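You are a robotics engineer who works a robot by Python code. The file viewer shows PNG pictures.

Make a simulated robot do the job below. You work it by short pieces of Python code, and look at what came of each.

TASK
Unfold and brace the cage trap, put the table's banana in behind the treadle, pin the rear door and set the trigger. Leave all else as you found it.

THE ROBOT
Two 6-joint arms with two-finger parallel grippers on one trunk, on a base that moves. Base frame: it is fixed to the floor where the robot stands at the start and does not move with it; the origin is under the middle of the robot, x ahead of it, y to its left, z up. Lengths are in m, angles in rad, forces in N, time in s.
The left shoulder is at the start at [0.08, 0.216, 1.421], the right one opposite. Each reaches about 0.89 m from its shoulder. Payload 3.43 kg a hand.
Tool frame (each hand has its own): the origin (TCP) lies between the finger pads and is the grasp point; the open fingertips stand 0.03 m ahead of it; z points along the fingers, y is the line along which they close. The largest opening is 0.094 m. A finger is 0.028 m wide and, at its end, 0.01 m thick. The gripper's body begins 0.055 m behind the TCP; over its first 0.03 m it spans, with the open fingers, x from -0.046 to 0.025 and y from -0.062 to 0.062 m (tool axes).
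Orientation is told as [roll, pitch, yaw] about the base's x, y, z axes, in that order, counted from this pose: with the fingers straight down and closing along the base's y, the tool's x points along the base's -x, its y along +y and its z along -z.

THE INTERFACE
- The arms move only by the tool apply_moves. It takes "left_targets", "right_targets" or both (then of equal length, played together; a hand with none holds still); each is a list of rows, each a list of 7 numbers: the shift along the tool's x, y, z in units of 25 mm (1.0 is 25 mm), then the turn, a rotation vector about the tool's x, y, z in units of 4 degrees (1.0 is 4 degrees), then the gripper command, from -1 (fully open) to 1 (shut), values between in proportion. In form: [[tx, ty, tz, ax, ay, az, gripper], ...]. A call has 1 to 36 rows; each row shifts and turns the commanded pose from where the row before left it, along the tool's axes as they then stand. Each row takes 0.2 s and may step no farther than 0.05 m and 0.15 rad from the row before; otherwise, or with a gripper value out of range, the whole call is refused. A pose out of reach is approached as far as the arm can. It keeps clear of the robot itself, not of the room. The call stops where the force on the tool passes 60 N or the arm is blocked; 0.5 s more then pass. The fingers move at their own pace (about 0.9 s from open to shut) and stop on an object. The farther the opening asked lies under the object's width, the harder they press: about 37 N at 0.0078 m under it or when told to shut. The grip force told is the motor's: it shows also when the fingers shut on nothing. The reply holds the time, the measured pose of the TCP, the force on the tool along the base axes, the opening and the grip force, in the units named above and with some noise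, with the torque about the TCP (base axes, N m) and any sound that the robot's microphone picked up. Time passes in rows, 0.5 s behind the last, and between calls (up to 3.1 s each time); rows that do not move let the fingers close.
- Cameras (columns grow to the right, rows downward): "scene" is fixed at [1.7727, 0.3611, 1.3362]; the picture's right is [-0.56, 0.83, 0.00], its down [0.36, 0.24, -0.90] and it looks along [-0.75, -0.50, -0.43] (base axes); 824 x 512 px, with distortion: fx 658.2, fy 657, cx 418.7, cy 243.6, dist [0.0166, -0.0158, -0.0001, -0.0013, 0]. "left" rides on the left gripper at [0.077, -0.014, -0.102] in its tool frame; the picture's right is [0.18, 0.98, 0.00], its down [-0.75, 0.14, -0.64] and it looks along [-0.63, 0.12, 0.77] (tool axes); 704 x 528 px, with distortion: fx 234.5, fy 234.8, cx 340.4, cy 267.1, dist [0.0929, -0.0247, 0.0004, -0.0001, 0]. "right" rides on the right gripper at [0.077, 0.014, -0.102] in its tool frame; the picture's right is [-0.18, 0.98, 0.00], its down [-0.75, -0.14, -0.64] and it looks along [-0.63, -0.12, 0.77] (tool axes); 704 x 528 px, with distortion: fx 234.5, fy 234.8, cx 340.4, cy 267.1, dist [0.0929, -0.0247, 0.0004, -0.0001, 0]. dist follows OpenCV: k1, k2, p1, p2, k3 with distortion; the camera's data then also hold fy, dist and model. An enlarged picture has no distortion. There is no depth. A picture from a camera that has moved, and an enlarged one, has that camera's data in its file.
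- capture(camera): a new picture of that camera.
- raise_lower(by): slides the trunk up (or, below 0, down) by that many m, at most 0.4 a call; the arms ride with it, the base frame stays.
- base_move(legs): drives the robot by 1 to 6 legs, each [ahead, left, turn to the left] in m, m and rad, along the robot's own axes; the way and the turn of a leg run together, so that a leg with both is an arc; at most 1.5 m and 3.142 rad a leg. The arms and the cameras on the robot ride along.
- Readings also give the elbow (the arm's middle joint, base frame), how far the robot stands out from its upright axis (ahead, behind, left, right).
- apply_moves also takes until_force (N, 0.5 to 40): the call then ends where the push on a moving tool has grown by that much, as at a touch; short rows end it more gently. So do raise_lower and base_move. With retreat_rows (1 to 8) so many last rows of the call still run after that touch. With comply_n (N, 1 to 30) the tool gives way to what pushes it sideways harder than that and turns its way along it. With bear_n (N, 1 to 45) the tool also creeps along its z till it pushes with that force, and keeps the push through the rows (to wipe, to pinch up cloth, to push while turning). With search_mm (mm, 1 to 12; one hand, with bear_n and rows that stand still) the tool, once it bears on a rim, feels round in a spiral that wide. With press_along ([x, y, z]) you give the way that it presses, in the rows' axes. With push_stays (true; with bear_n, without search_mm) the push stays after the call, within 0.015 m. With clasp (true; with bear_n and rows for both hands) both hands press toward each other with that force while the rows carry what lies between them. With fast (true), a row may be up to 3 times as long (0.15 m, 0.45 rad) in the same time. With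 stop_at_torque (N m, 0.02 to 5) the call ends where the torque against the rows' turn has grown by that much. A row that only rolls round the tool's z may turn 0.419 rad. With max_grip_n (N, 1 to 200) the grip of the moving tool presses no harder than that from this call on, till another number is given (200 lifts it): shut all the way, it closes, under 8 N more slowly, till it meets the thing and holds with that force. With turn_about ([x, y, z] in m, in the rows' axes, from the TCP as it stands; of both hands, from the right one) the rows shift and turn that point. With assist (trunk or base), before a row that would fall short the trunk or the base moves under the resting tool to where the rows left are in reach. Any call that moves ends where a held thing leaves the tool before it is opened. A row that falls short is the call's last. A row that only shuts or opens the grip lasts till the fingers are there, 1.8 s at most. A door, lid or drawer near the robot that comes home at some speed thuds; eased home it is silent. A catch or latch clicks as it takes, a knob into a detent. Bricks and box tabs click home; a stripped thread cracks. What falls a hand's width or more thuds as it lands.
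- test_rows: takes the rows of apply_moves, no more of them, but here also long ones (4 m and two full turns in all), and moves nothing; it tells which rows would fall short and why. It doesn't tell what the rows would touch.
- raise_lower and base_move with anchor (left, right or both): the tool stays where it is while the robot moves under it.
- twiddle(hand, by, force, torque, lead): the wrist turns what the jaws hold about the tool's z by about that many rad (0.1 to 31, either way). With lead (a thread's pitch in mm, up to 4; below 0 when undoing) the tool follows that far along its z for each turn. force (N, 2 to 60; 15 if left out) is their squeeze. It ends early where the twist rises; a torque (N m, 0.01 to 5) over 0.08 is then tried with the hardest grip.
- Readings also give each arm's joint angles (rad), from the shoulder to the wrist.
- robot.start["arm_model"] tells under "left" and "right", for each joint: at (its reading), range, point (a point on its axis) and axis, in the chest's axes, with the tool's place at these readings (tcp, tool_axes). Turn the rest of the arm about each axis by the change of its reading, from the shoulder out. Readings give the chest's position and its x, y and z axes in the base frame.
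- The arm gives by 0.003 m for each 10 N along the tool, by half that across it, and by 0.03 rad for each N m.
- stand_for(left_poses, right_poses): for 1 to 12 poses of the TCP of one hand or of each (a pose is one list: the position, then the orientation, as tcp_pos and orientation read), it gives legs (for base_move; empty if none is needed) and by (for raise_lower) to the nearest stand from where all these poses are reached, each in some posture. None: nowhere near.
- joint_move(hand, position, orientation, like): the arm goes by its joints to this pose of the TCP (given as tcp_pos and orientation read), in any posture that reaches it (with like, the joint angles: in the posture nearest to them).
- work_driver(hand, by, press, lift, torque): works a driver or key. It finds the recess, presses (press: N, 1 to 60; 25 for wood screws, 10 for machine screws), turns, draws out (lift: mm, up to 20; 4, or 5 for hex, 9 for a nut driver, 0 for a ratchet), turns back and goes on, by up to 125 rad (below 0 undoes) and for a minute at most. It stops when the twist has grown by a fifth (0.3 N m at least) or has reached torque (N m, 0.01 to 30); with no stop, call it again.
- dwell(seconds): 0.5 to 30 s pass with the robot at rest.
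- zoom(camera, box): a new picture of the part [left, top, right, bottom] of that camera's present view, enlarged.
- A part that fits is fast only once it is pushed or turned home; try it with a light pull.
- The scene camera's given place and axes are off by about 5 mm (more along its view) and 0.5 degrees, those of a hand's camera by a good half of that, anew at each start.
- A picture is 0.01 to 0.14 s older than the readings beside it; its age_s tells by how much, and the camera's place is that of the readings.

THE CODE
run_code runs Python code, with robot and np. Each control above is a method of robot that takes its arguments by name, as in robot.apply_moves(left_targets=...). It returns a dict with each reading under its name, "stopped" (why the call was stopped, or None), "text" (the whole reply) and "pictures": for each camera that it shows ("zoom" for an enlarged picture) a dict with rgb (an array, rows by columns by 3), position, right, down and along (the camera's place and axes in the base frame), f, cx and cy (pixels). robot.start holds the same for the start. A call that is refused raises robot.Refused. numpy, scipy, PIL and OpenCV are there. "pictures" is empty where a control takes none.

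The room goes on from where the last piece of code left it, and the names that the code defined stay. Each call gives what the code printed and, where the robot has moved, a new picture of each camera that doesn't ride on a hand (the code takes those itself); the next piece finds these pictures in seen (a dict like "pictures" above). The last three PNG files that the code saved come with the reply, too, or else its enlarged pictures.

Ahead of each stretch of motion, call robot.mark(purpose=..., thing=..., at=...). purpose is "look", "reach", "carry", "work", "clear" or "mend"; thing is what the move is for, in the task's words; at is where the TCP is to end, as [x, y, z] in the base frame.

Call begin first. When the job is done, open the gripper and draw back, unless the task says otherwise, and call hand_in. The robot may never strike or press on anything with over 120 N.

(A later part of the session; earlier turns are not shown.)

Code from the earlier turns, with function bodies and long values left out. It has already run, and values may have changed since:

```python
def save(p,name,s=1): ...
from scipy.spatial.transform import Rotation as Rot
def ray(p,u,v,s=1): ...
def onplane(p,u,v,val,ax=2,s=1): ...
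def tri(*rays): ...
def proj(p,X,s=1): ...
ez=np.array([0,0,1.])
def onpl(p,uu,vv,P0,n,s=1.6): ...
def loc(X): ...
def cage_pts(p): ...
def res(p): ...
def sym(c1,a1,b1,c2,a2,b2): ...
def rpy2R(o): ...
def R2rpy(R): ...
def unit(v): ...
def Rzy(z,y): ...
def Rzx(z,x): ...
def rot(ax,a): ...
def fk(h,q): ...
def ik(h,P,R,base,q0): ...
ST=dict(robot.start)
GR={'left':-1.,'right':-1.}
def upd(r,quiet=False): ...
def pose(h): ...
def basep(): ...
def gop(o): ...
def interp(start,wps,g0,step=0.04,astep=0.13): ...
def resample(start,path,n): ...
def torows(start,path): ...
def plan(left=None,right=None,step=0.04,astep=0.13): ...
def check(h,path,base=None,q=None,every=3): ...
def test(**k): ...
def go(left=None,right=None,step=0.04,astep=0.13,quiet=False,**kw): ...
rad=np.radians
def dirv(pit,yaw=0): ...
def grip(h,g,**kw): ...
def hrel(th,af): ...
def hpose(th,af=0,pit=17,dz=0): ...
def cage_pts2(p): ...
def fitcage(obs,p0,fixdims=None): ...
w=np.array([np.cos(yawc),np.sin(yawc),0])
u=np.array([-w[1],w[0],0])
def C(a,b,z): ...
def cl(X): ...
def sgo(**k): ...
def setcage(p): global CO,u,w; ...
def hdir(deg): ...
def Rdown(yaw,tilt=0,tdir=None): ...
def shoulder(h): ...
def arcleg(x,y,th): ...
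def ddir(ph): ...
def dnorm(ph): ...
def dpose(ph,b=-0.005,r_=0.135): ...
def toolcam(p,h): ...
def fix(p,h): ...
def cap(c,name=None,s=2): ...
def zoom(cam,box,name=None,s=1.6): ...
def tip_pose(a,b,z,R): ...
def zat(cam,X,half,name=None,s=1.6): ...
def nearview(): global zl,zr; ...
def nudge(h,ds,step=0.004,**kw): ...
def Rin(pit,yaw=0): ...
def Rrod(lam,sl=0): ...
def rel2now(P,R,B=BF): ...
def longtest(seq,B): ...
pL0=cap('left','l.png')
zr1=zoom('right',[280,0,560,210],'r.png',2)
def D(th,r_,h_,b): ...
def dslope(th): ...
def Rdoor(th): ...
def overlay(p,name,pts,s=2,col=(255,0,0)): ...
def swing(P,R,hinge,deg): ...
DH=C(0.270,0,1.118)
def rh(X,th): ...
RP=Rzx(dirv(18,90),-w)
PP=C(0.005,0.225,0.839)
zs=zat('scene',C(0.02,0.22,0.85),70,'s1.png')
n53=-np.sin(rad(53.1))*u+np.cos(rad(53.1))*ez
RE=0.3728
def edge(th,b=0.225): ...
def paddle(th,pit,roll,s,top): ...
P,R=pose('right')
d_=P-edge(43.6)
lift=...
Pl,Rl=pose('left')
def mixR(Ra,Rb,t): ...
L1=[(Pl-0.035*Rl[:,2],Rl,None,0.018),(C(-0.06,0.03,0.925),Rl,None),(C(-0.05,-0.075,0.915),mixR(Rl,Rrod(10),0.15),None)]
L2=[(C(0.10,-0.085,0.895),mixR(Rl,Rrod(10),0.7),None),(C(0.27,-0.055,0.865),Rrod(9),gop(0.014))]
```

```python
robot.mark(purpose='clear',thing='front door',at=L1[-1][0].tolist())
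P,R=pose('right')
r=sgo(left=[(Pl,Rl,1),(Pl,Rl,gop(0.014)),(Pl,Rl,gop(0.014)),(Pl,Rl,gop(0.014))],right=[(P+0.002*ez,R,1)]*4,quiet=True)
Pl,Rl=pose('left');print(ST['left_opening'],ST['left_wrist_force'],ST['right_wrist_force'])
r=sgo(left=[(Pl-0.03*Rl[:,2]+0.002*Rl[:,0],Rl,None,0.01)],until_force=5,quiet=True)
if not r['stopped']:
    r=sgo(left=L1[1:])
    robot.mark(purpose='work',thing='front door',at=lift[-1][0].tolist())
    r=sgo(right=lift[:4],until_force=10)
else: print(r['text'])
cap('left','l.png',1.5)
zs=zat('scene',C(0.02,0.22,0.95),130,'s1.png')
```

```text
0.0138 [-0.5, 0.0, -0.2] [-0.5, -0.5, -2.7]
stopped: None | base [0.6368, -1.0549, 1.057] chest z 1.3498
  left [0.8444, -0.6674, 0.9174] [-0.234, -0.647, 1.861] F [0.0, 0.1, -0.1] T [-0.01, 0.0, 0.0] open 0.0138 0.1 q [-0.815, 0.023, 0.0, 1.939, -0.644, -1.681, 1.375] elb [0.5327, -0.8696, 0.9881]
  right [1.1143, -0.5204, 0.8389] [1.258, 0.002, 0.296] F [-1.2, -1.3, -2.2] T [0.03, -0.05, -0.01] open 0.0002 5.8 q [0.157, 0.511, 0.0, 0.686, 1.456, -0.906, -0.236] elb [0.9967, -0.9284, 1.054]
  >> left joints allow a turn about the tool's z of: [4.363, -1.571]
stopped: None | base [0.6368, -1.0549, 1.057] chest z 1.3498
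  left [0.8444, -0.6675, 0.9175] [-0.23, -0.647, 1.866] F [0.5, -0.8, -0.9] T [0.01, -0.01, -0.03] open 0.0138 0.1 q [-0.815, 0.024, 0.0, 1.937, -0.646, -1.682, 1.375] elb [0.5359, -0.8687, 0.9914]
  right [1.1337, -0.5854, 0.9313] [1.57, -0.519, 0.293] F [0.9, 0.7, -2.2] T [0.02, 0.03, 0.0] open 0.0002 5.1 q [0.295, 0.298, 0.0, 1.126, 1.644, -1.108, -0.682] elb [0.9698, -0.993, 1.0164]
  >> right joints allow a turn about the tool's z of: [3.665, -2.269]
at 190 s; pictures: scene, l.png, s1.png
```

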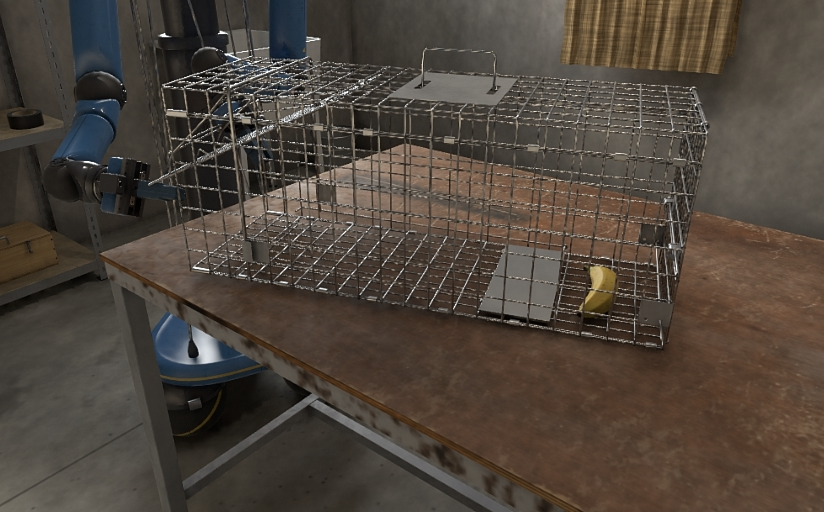

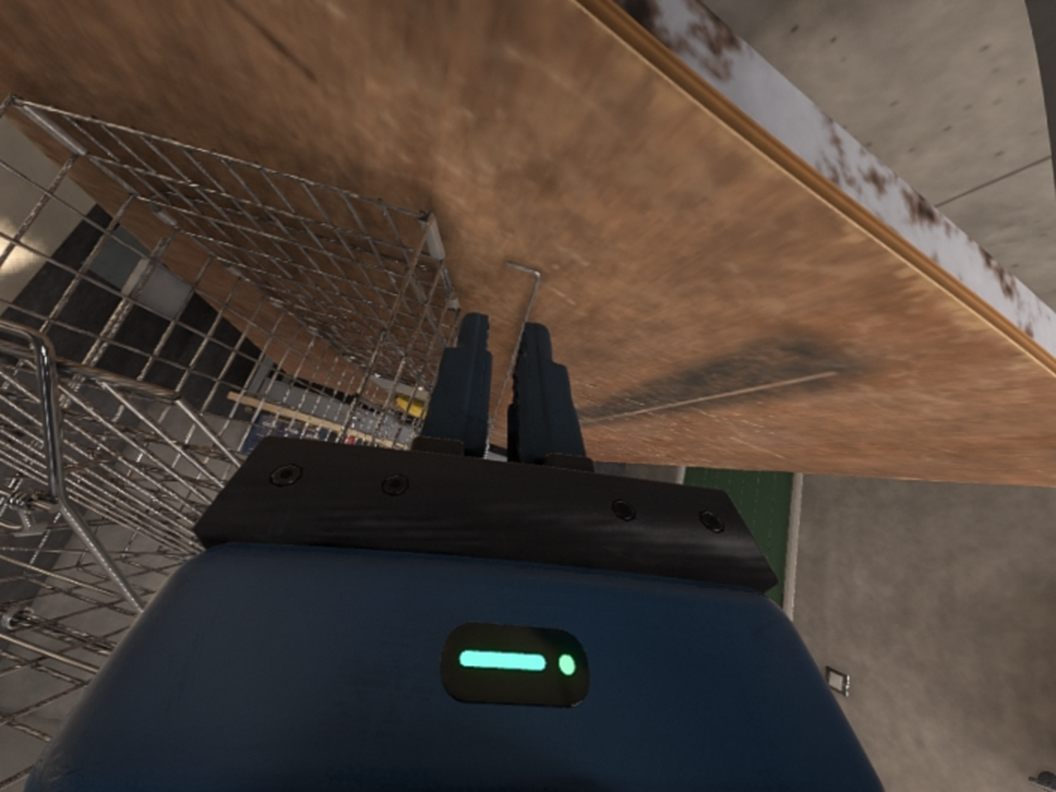

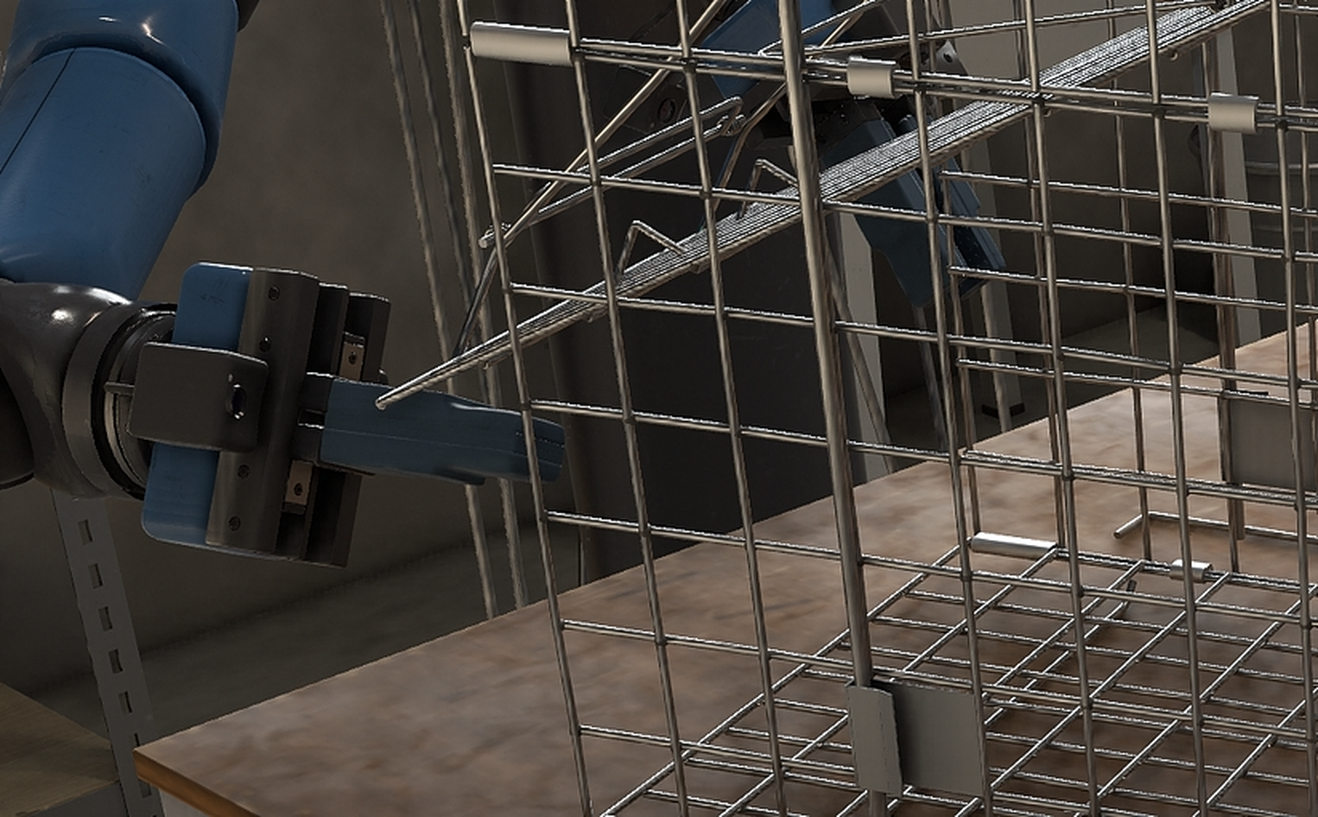

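```python
pR=cap('right','r.png',2)
zs=zat('scene',C(-0.05,0.2,0.98),55,'s1.png')
pL1=zoom('left',[260,120,460,320],'l.png',1.5)
```

```text
at 190 s; pictures: r.png, s1.png, l.png
```

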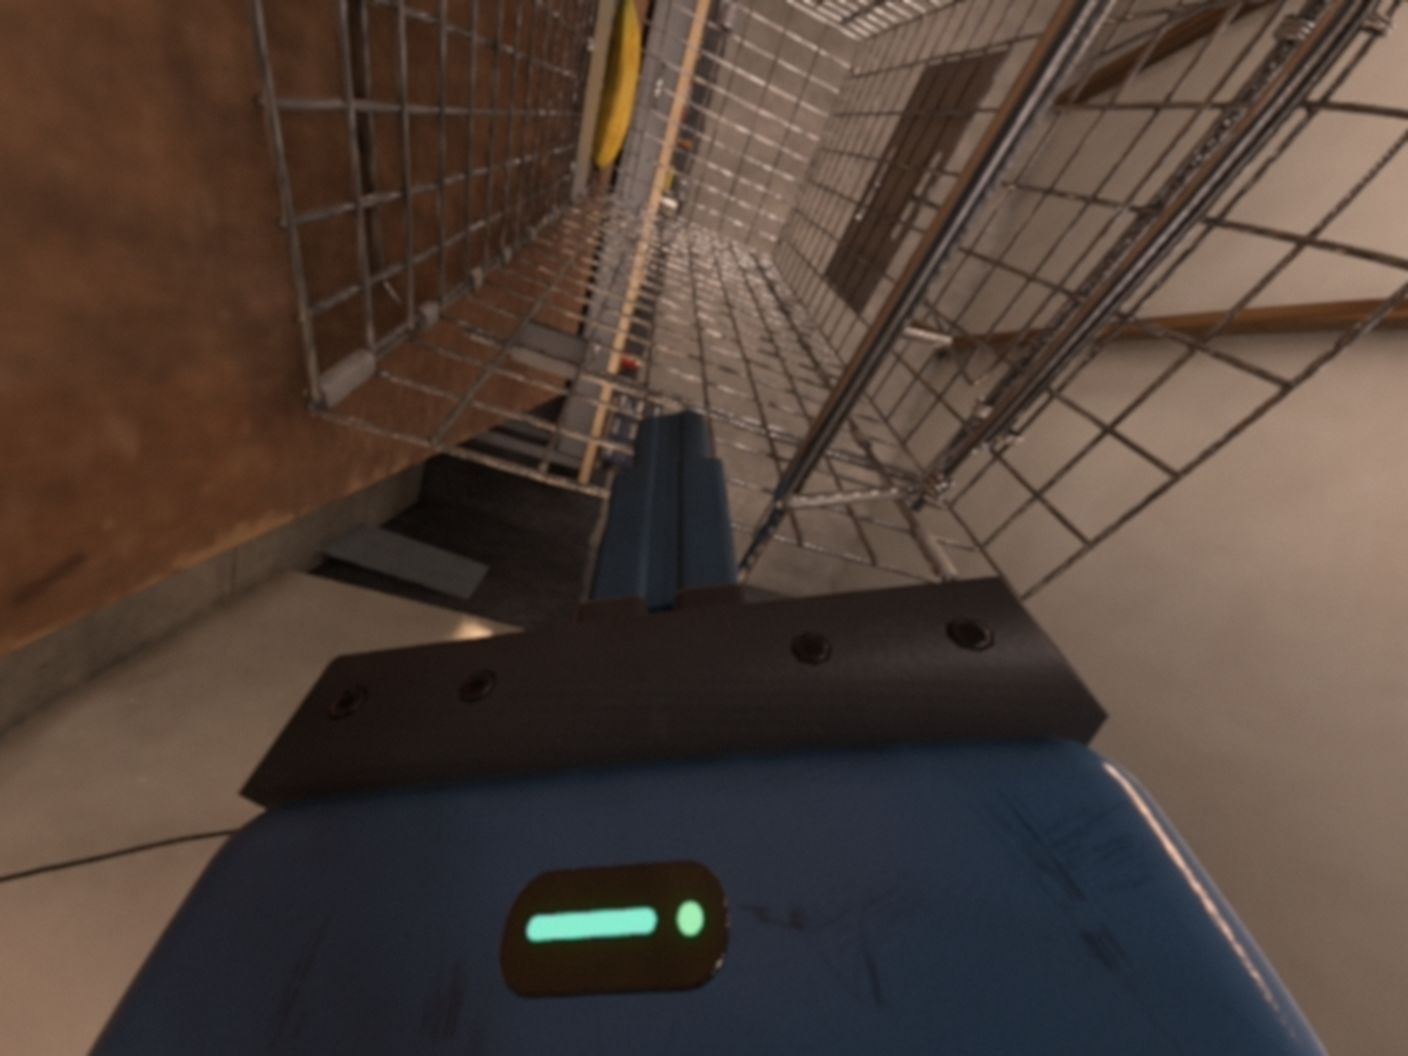

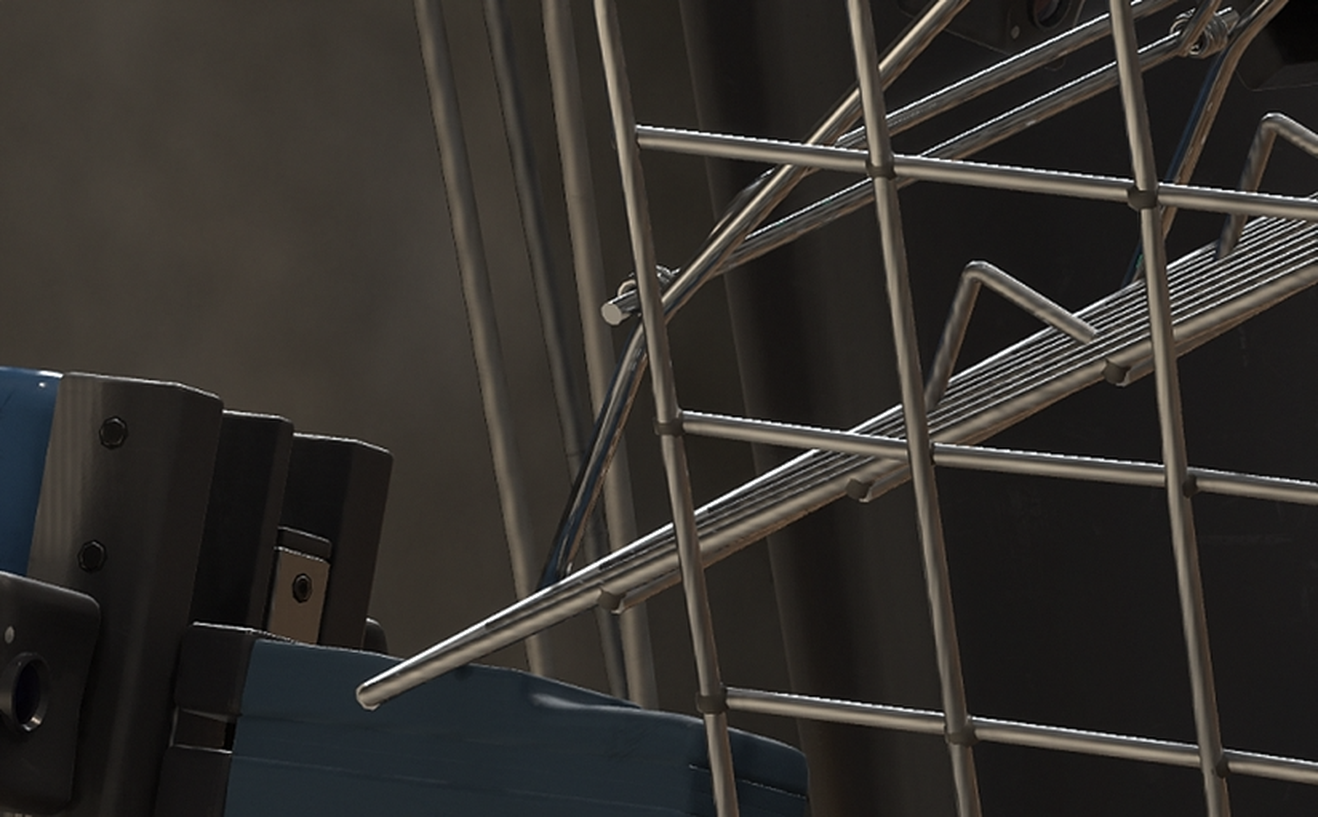

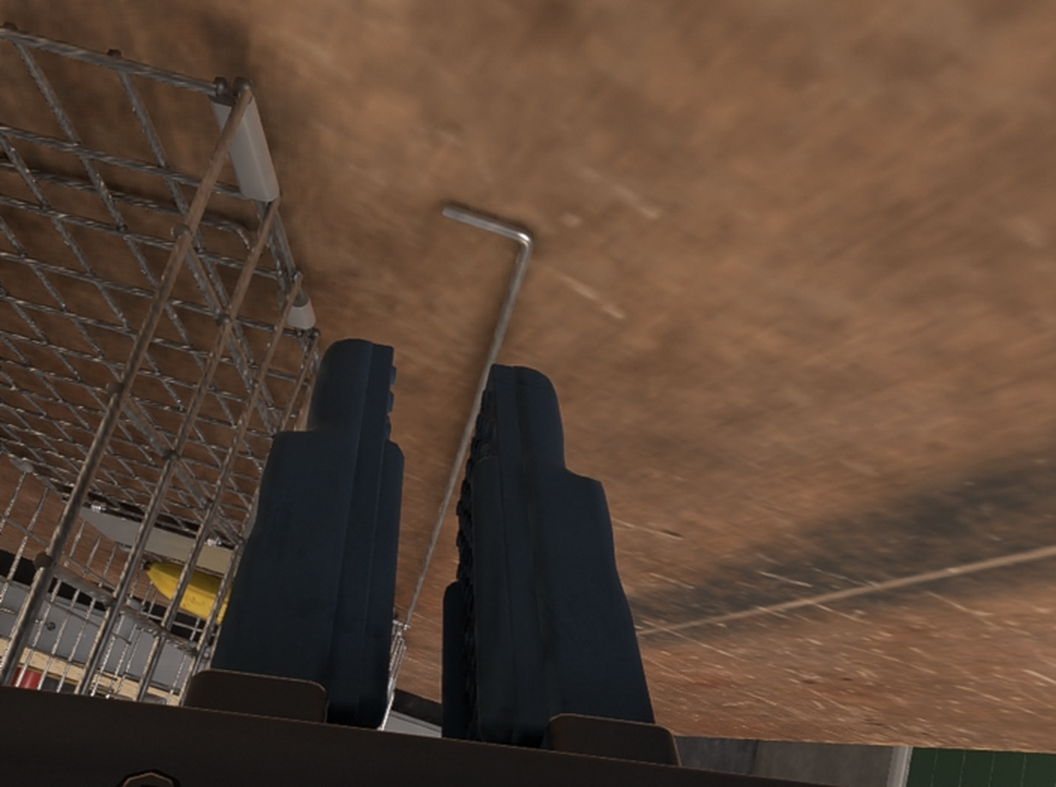

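```python
for nm,uv,b in (('edge',(365,697),0.25),('cw1',(611,602),0.251),('cw2',(857,489),0.251),('cw3',(1114,372),0.251),('crossbar',(612,313),0.21),('tipF',(548,588),0.203),('tipN',(1133,280),0.055),('cbN',(1240,30),0.055),('wall',(668,425),0.267),('wall2',(1186,486),0.267)):
    print(nm,cl(onpl(zs,*uv,C(0,b,0),w)).round(4))
print(cl(pose('right')[0]),cl(edge(26)))
zl=zoom('left',[0,170,180,420],'l.png',2)
P,R=pose('right');overlay(zs,'s1.png',[P+R@[sx*0.014,sy*0.01,0.03] for sx in(-1,1) for sy in (-1,1)]+[P+R@[-0.014,0,z_] for z_ in (0,-0.055)],1.6)
```

```text
edge [-0.0666  0.25    0.9541]
cw1 [-0.0226  0.251   0.973 ]
cw2 [0.0195 0.251  0.9934]
cw3 [0.0618 0.251  1.0138]
crossbar [-0.0469  0.21    0.999 ]
tipF [-0.0714  0.203   0.9534]
tipN [-0.0696  0.055   0.9545]
cbN [-0.0438  0.055   0.9975]
wall [0.0039 0.267  1.006 ]
wall2 [0.0814 0.267  1.0054]
[-0.0573  0.2254  0.9313] [-0.0651  0.225   0.9546]
at 190 s; pictures: l.png, s1.png
```

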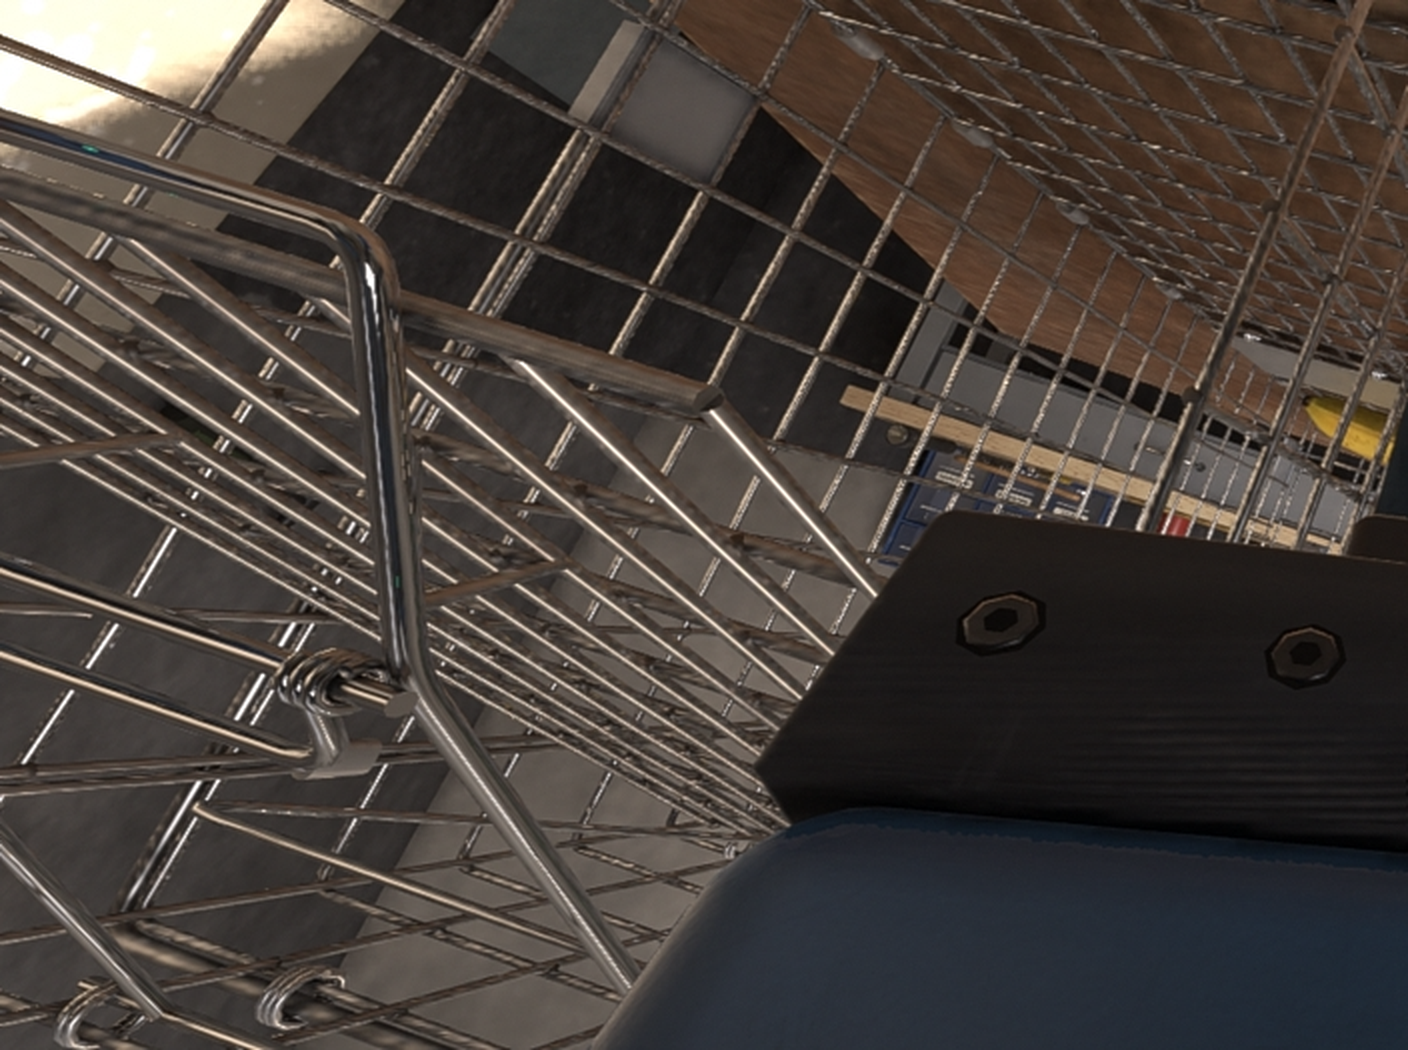

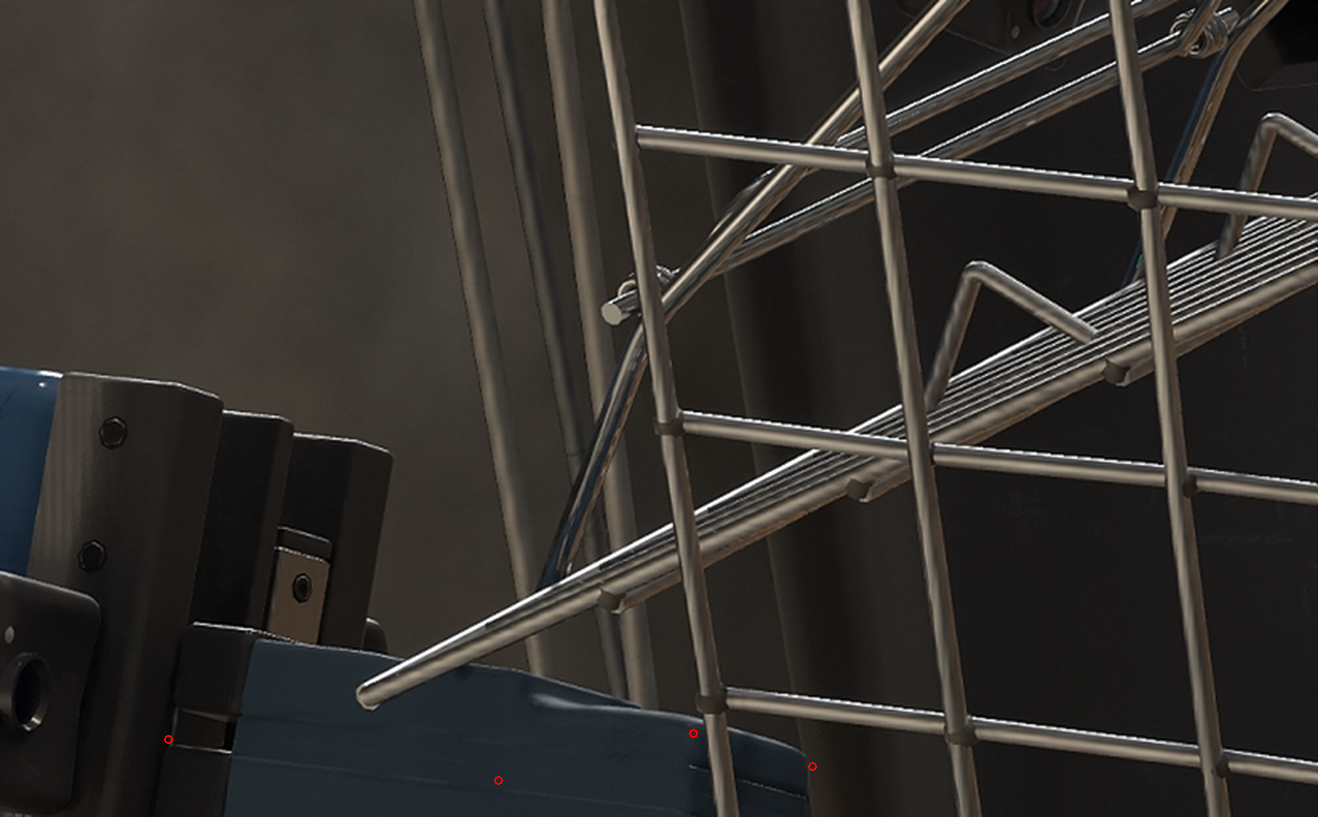

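```python
lift2=[paddle(*a_) for a_ in ((20,0,0.58,0.006,0.022),(14,0,0.83,0.001,0.019),(9,0,1,-0.004,0.016))]
L2=[(C(0.08,-0.085,0.895),mixR(Rl,Rrod(10),0.7),None),(C(0.255,-0.055,0.862),rot(ez,-rad(4.9))@Rrod(9),None)]
robot.mark(purpose='reach',thing='trigger rod',at=L2[-1][0].tolist())
r=sgo(left=L2,right=lift2,astep=0.09)
pL2=cap('left','l.png',2)
pR2=cap('right','r.png',2)
zs=zat('scene',C(0.05,0.15,1.08),130,'s1.png')
```

```text
stopped: None | base [0.6368, -1.0549, 1.057] chest z 1.3498
  left [0.7767, -0.3679, 0.8629] [-0.161, 0.0, 1.78] F [1.1, 0.4, 0.4] T [0.05, 0.02, 0.02] open 0.0138 0.0 q [0.049, 0.642, 0.0, 0.99, 0.126, -1.529, 0.672] elb [0.6, -0.661, 1.0834]
  right [1.1461, -0.627, 1.0441] [-0.823, -1.567, 2.701] F [0.9, -0.7, -2.1] T [-0.04, 0.05, -0.01] open 0.0002 5.7 q [0.389, 0.227, 0.0, 1.581, 1.48, -1.216, -1.319] elb [0.9571, -1.0188, 1.0049]
  >> left joints allow a turn about the tool's z of: [3.665, -2.269]
  >> right joints allow a turn about the tool's z of: [4.189, -1.571]
at 193 s; pictures: scene, l.png, r.png, s1.png
```

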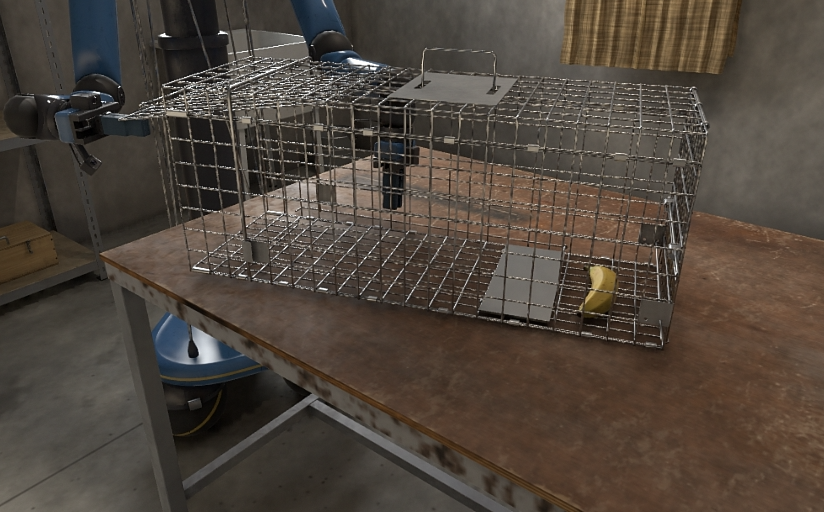

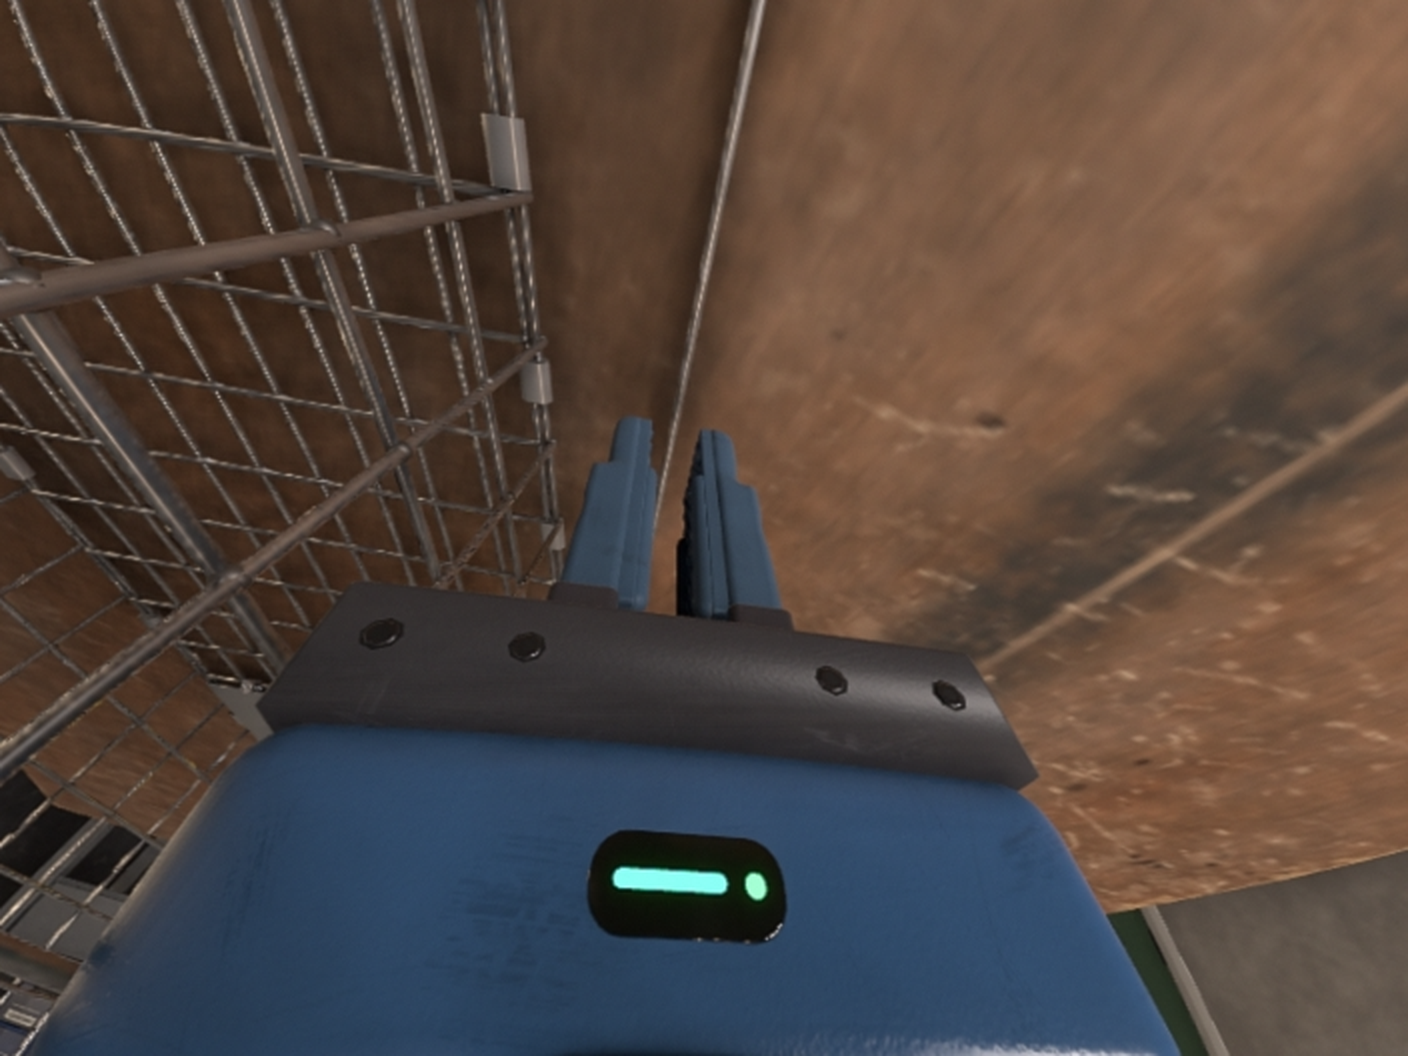

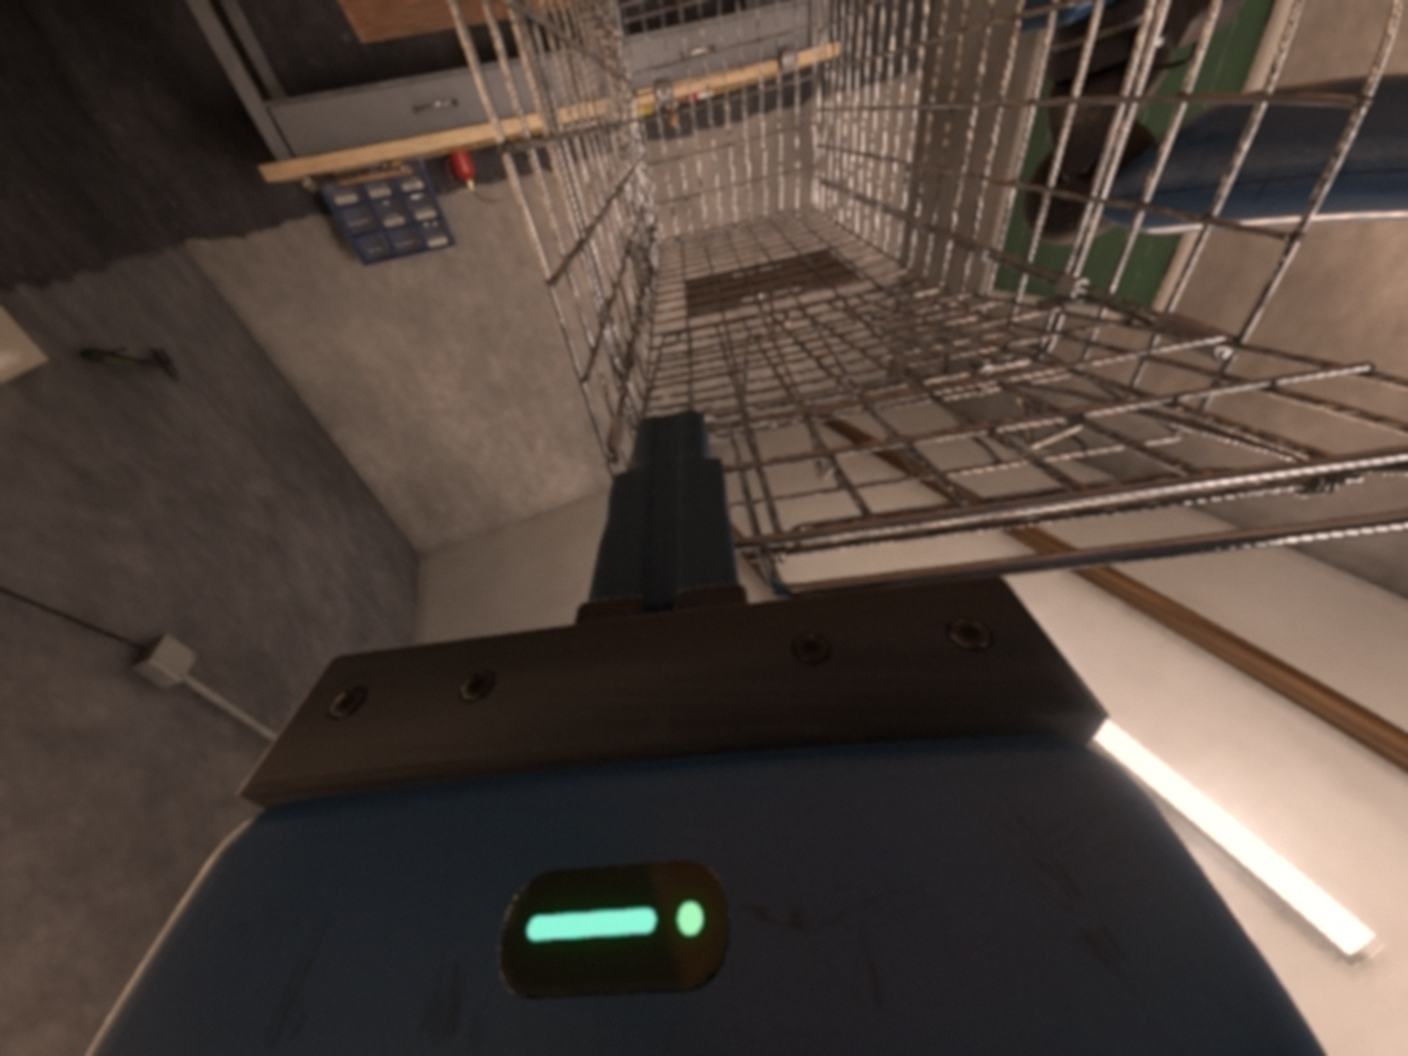

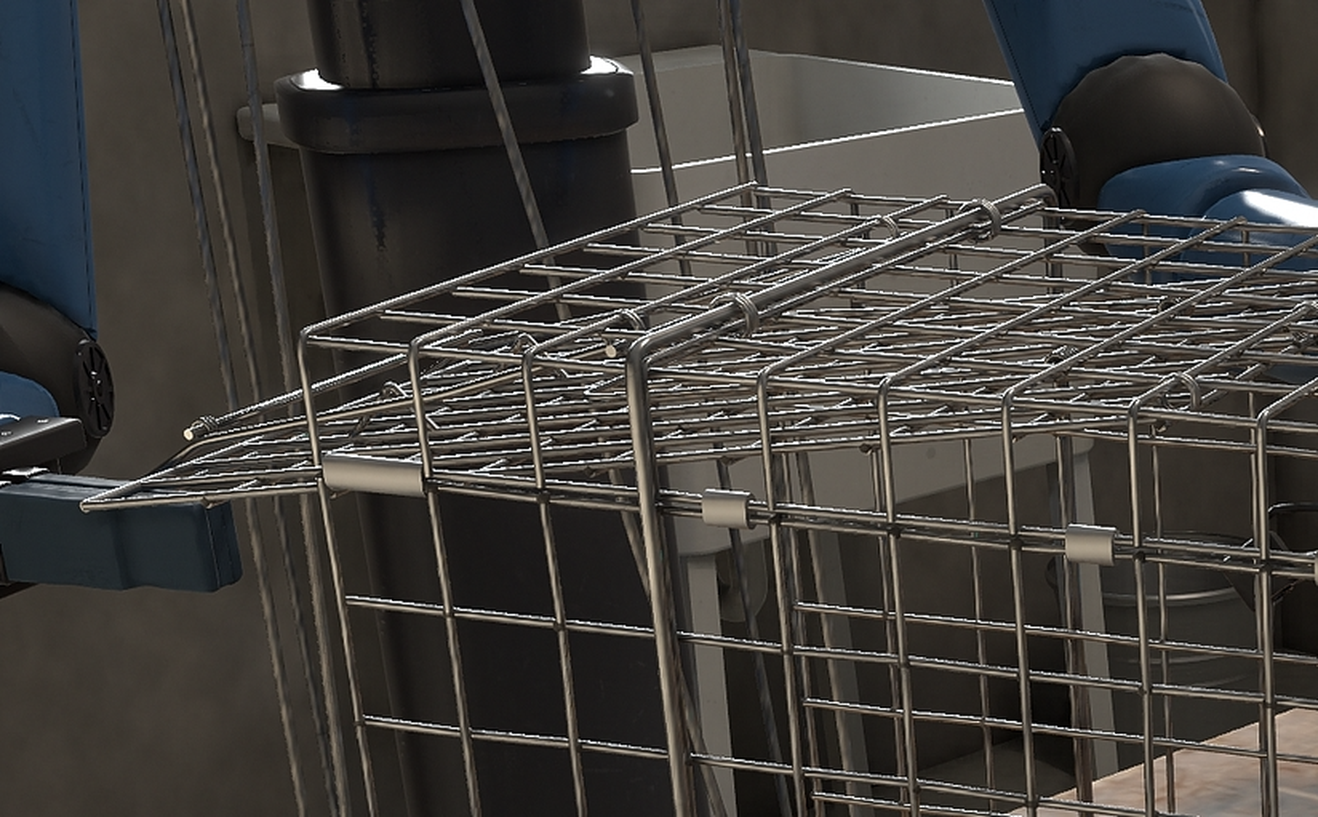

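```python
zr6=zoom('right',[500,115,610,198],'r.png',2)
zs6=zat('scene',C(0.10,0.005,1.09),35,'s1.png')
zs7=zat('scene',C(0.57,0.0,0.82),50,'s0.png')
for uv in ((760,0),(718,215),(690,352),(672,440)):
    print([cl(onplane(pL2,*uv,zz,2,2)).round(4) for zz in (0.803,0.806)])
print([cl(onplane(pL2,*uv,0.811,2,2)).round(4) for uv in ((524,196),(540,343),(551,445))])
```

```text
[array([ 0.1539, -0.0535,  0.803 ]), array([ 0.1543, -0.0536,  0.806 ])]
[array([ 0.1922, -0.0499,  0.803 ]), array([ 0.1919, -0.0502,  0.806 ])]
[array([ 0.2294, -0.0461,  0.803 ]), array([ 0.2284, -0.0464,  0.806 ])]
[array([ 0.2625, -0.0428,  0.803 ]), array([ 0.2609, -0.0432,  0.806 ])]
[array([0.1937, 0.0028, 0.811 ]), array([0.2317, 0.0027, 0.811 ]), array([0.2689, 0.0024, 0.811 ])]
at 193 s; pictures: r.png, s1.png, s0.png
```

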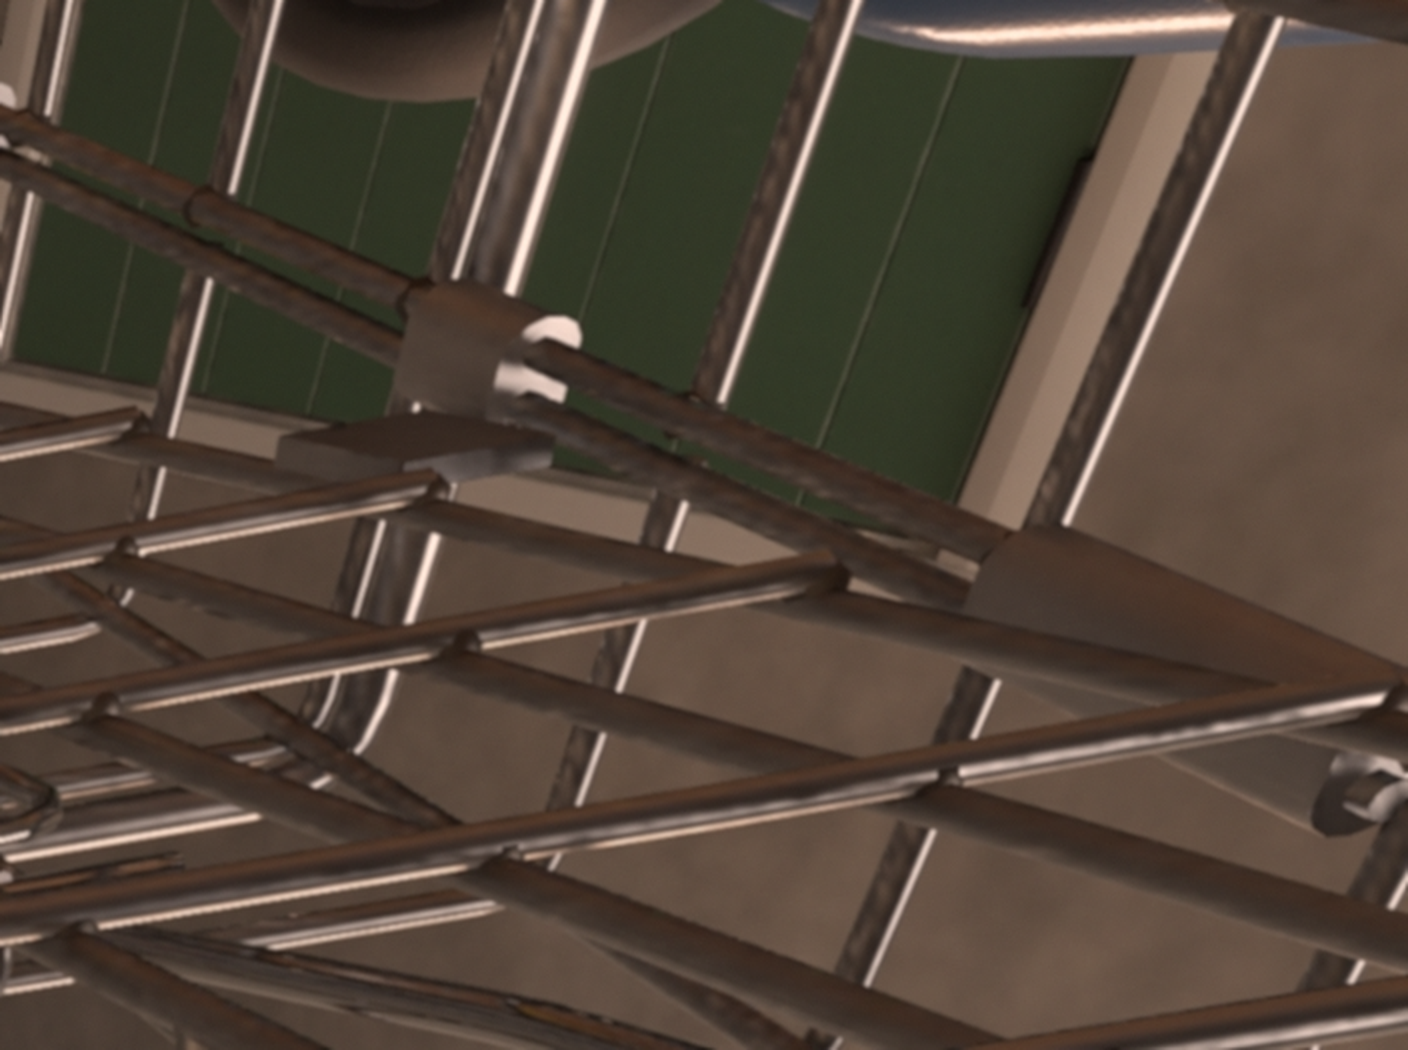

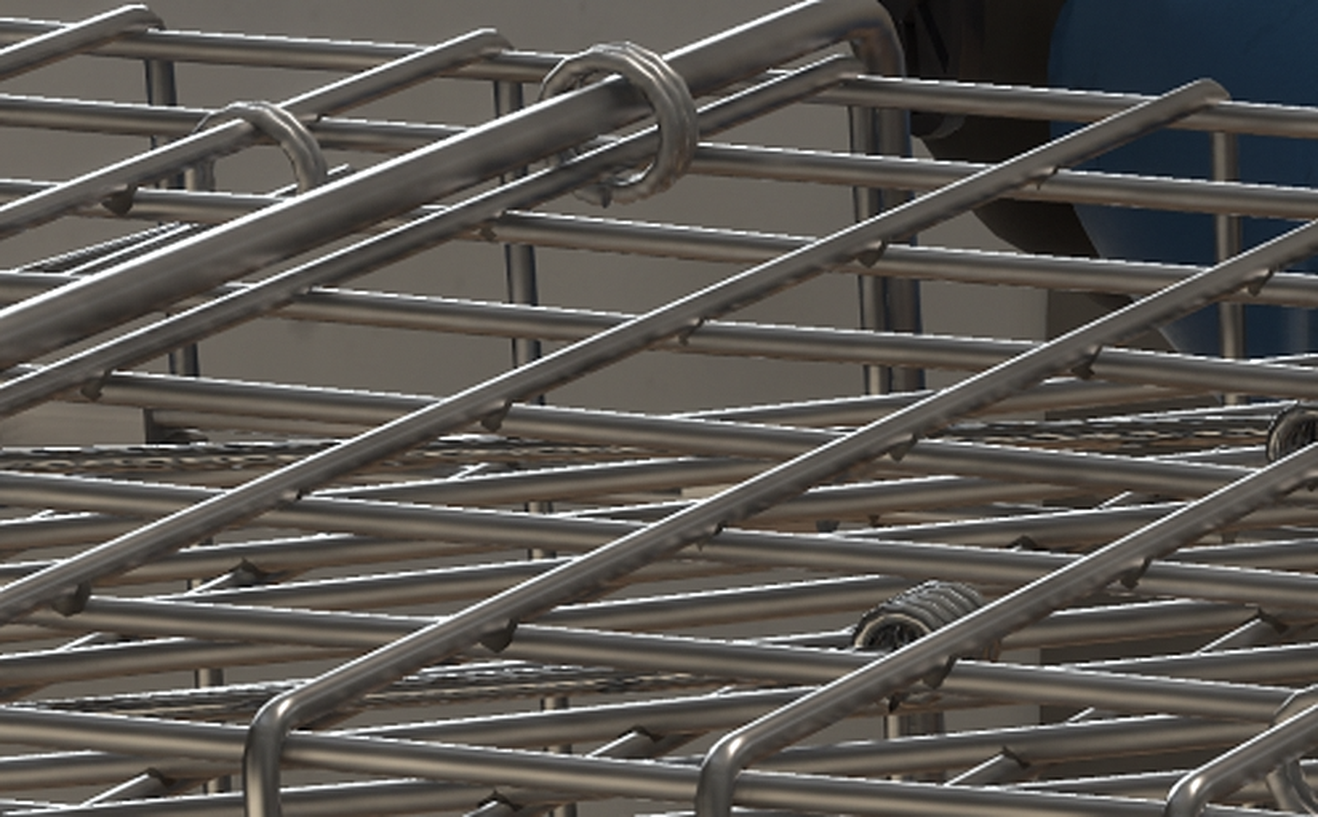

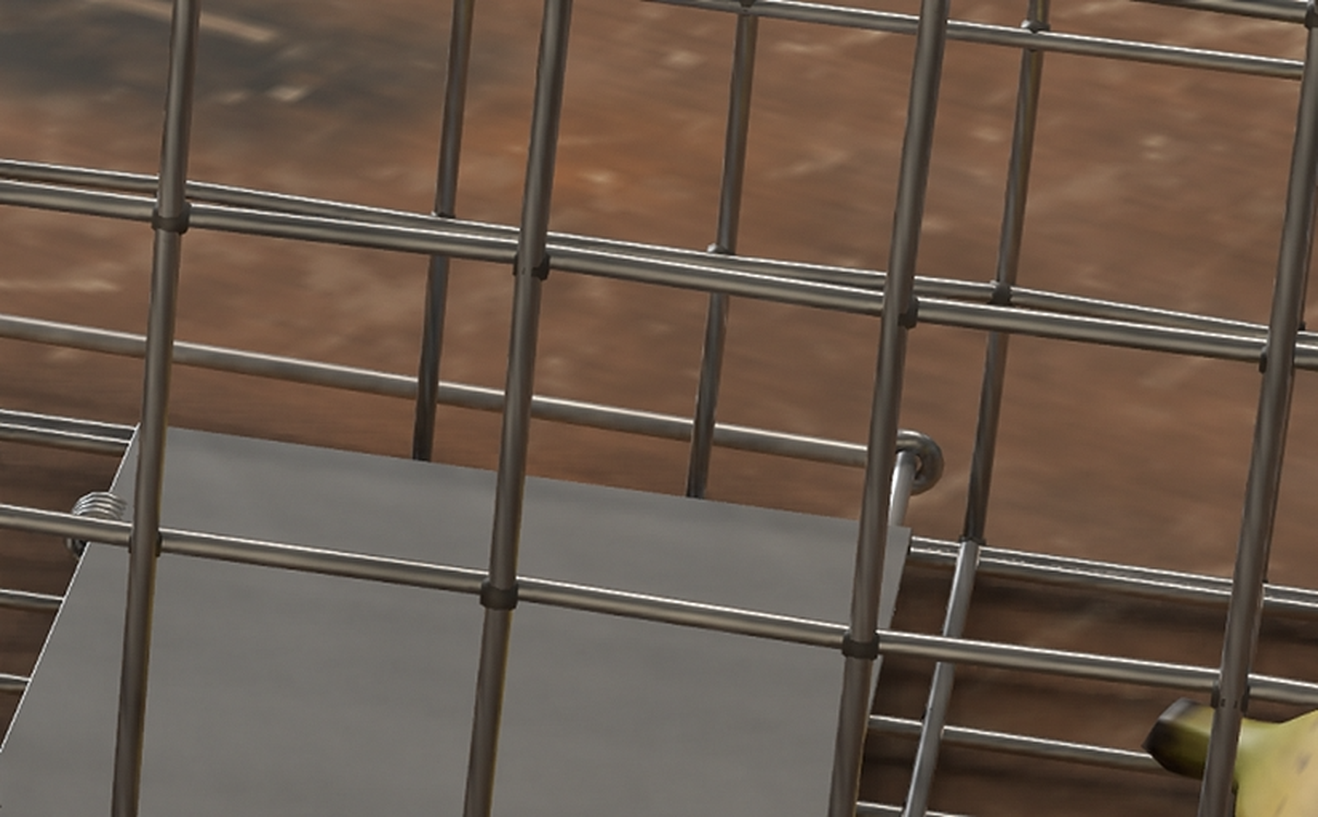

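```python
for b in (0.001,0.004):
    print('b',b)
    for nm,uv in {'v1':(1040,540),'v2':(705,410),'v3':(432,297),'v4':(215,208),'lip2':(680,472),'lip4':(200,258),'slv front top':(530,420),'slv front bot':(555,316),'slv rear':(420,335)}.items():
        print('  ',nm,cl(onpl(zr6,*uv,C(0,b,0),w,2)).round(4))
print('brace',[cl(onpl(zr6,*uv,C(0,-0.004,0),w,2)).round(4) for uv in ((575,10),(495,280),(410,560))])
for b in (0.016,0.018):
  print([cl(onpl(zr6,*uv,C(0,b,0),w,2)).round(4) for uv in ((137,420),(436,487),(835,570),(1390,692))])
for b in (0.018,0.020):
    A_=onpl(zr6,277,437,C(0,b,0),w,2);B_=onpl(zr6,405,466,C(0,b,0),w,2)
    print('tab in',cl(A_).round(4),cl(B_).round(4),'out',cl(onpl(zr6,420,413,A_,u,2)).round(4),cl(onpl(zr6,553,440,B_,u,2)).round(4))
for nm,uv,b in (('eye',(912,462),-0.012),('eye',(912,462),-0.016),('tr rear',(908,528),0.008),('tr front',(138,426),0.008),('wall bot',(972,543),0.002),('wall1',(1000,293),0.002),('wall1',(720,250),0.002)):
    print(nm,cl(onpl(zs7,*uv,C(0,b,0),w)).round(4))
print('hook',cl(onplane(pL1,527,238,0.8015,2,1.5)).round(4),cl(onplane(pL1,444,211,0.8015,2,1.5)).round(4))
zs8=zat('scene',C(0.07,-0.03,0.81),40,'s1.png')
```

```text
b 0.001
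   v1 [0.0425 0.001  1.0828]
   v2 [0.08   0.001  1.0832]
   v3 [0.1185 0.001  1.0831]
   v4 [0.1559 0.001  1.083 ]
   lip2 [0.0804 0.001  1.0883]
   lip4 [0.1564 0.001  1.0879]
   slv front top [0.1005 0.001  1.0893]
   slv front bot [0.1013 0.001  1.0808]
   slv rear [0.1187 0.001  1.0864]
b 0.004
   v1 [0.0391 0.004  1.0812]
   v2 [0.076  0.004  1.0816]
   v3 [0.1139 0.004  1.0815]
   v4 [0.1508 0.004  1.0814]
   lip2 [0.0764 0.004  1.0867]
   lip4 [0.1513 0.004  1.0862]
   slv front top [0.0962 0.004  1.0876]
   slv front bot [0.097  0.004  1.0792]
   slv rear [0.1141 0.004  1.0848]
brace [array([ 0.1177, -0.004 ,  1.0603]), array([ 0.1179, -0.004 ,  1.0824]), array([ 0.1184, -0.004 ,  1.108 ])]
[array([0.1352, 0.016 , 1.0955]), array([0.0881, 0.016 , 1.0889]), array([0.0417, 0.016 , 1.0819]), array([-0.0042,  0.016 ,  1.0754])]
[array([0.1317, 0.018 , 1.0942]), array([0.0852, 0.018 , 1.0877]), array([0.0392, 0.018 , 1.0808]), array([-0.0062,  0.018 ,  1.0744])]
tab in [0.1089 0.018  1.0898] [0.09   0.018  1.0872] out [0.1089 0.0054 1.09  ] [0.09   0.0058 1.0874]
tab in [0.1057 0.02   1.0886] [0.0869 0.02   1.0861] out [0.1057 0.0076 1.0888] [0.0869 0.0079 1.0862]
eye [ 0.6033 -0.012   0.8118]
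eye [ 0.6031 -0.016   0.8099]
tr rear [0.6048 0.008  0.8112]
tr front [0.498  0.008  0.8118]
wall bot [0.6133 0.002  0.8073]
wall1 [0.6133 0.002  0.8453]
wall1 [0.5754 0.002  0.8467]
hook [ 0.0479 -0.0654  0.8015] [ 0.0459 -0.0422  0.8015]
at 193 s; pictures: s1.png
```

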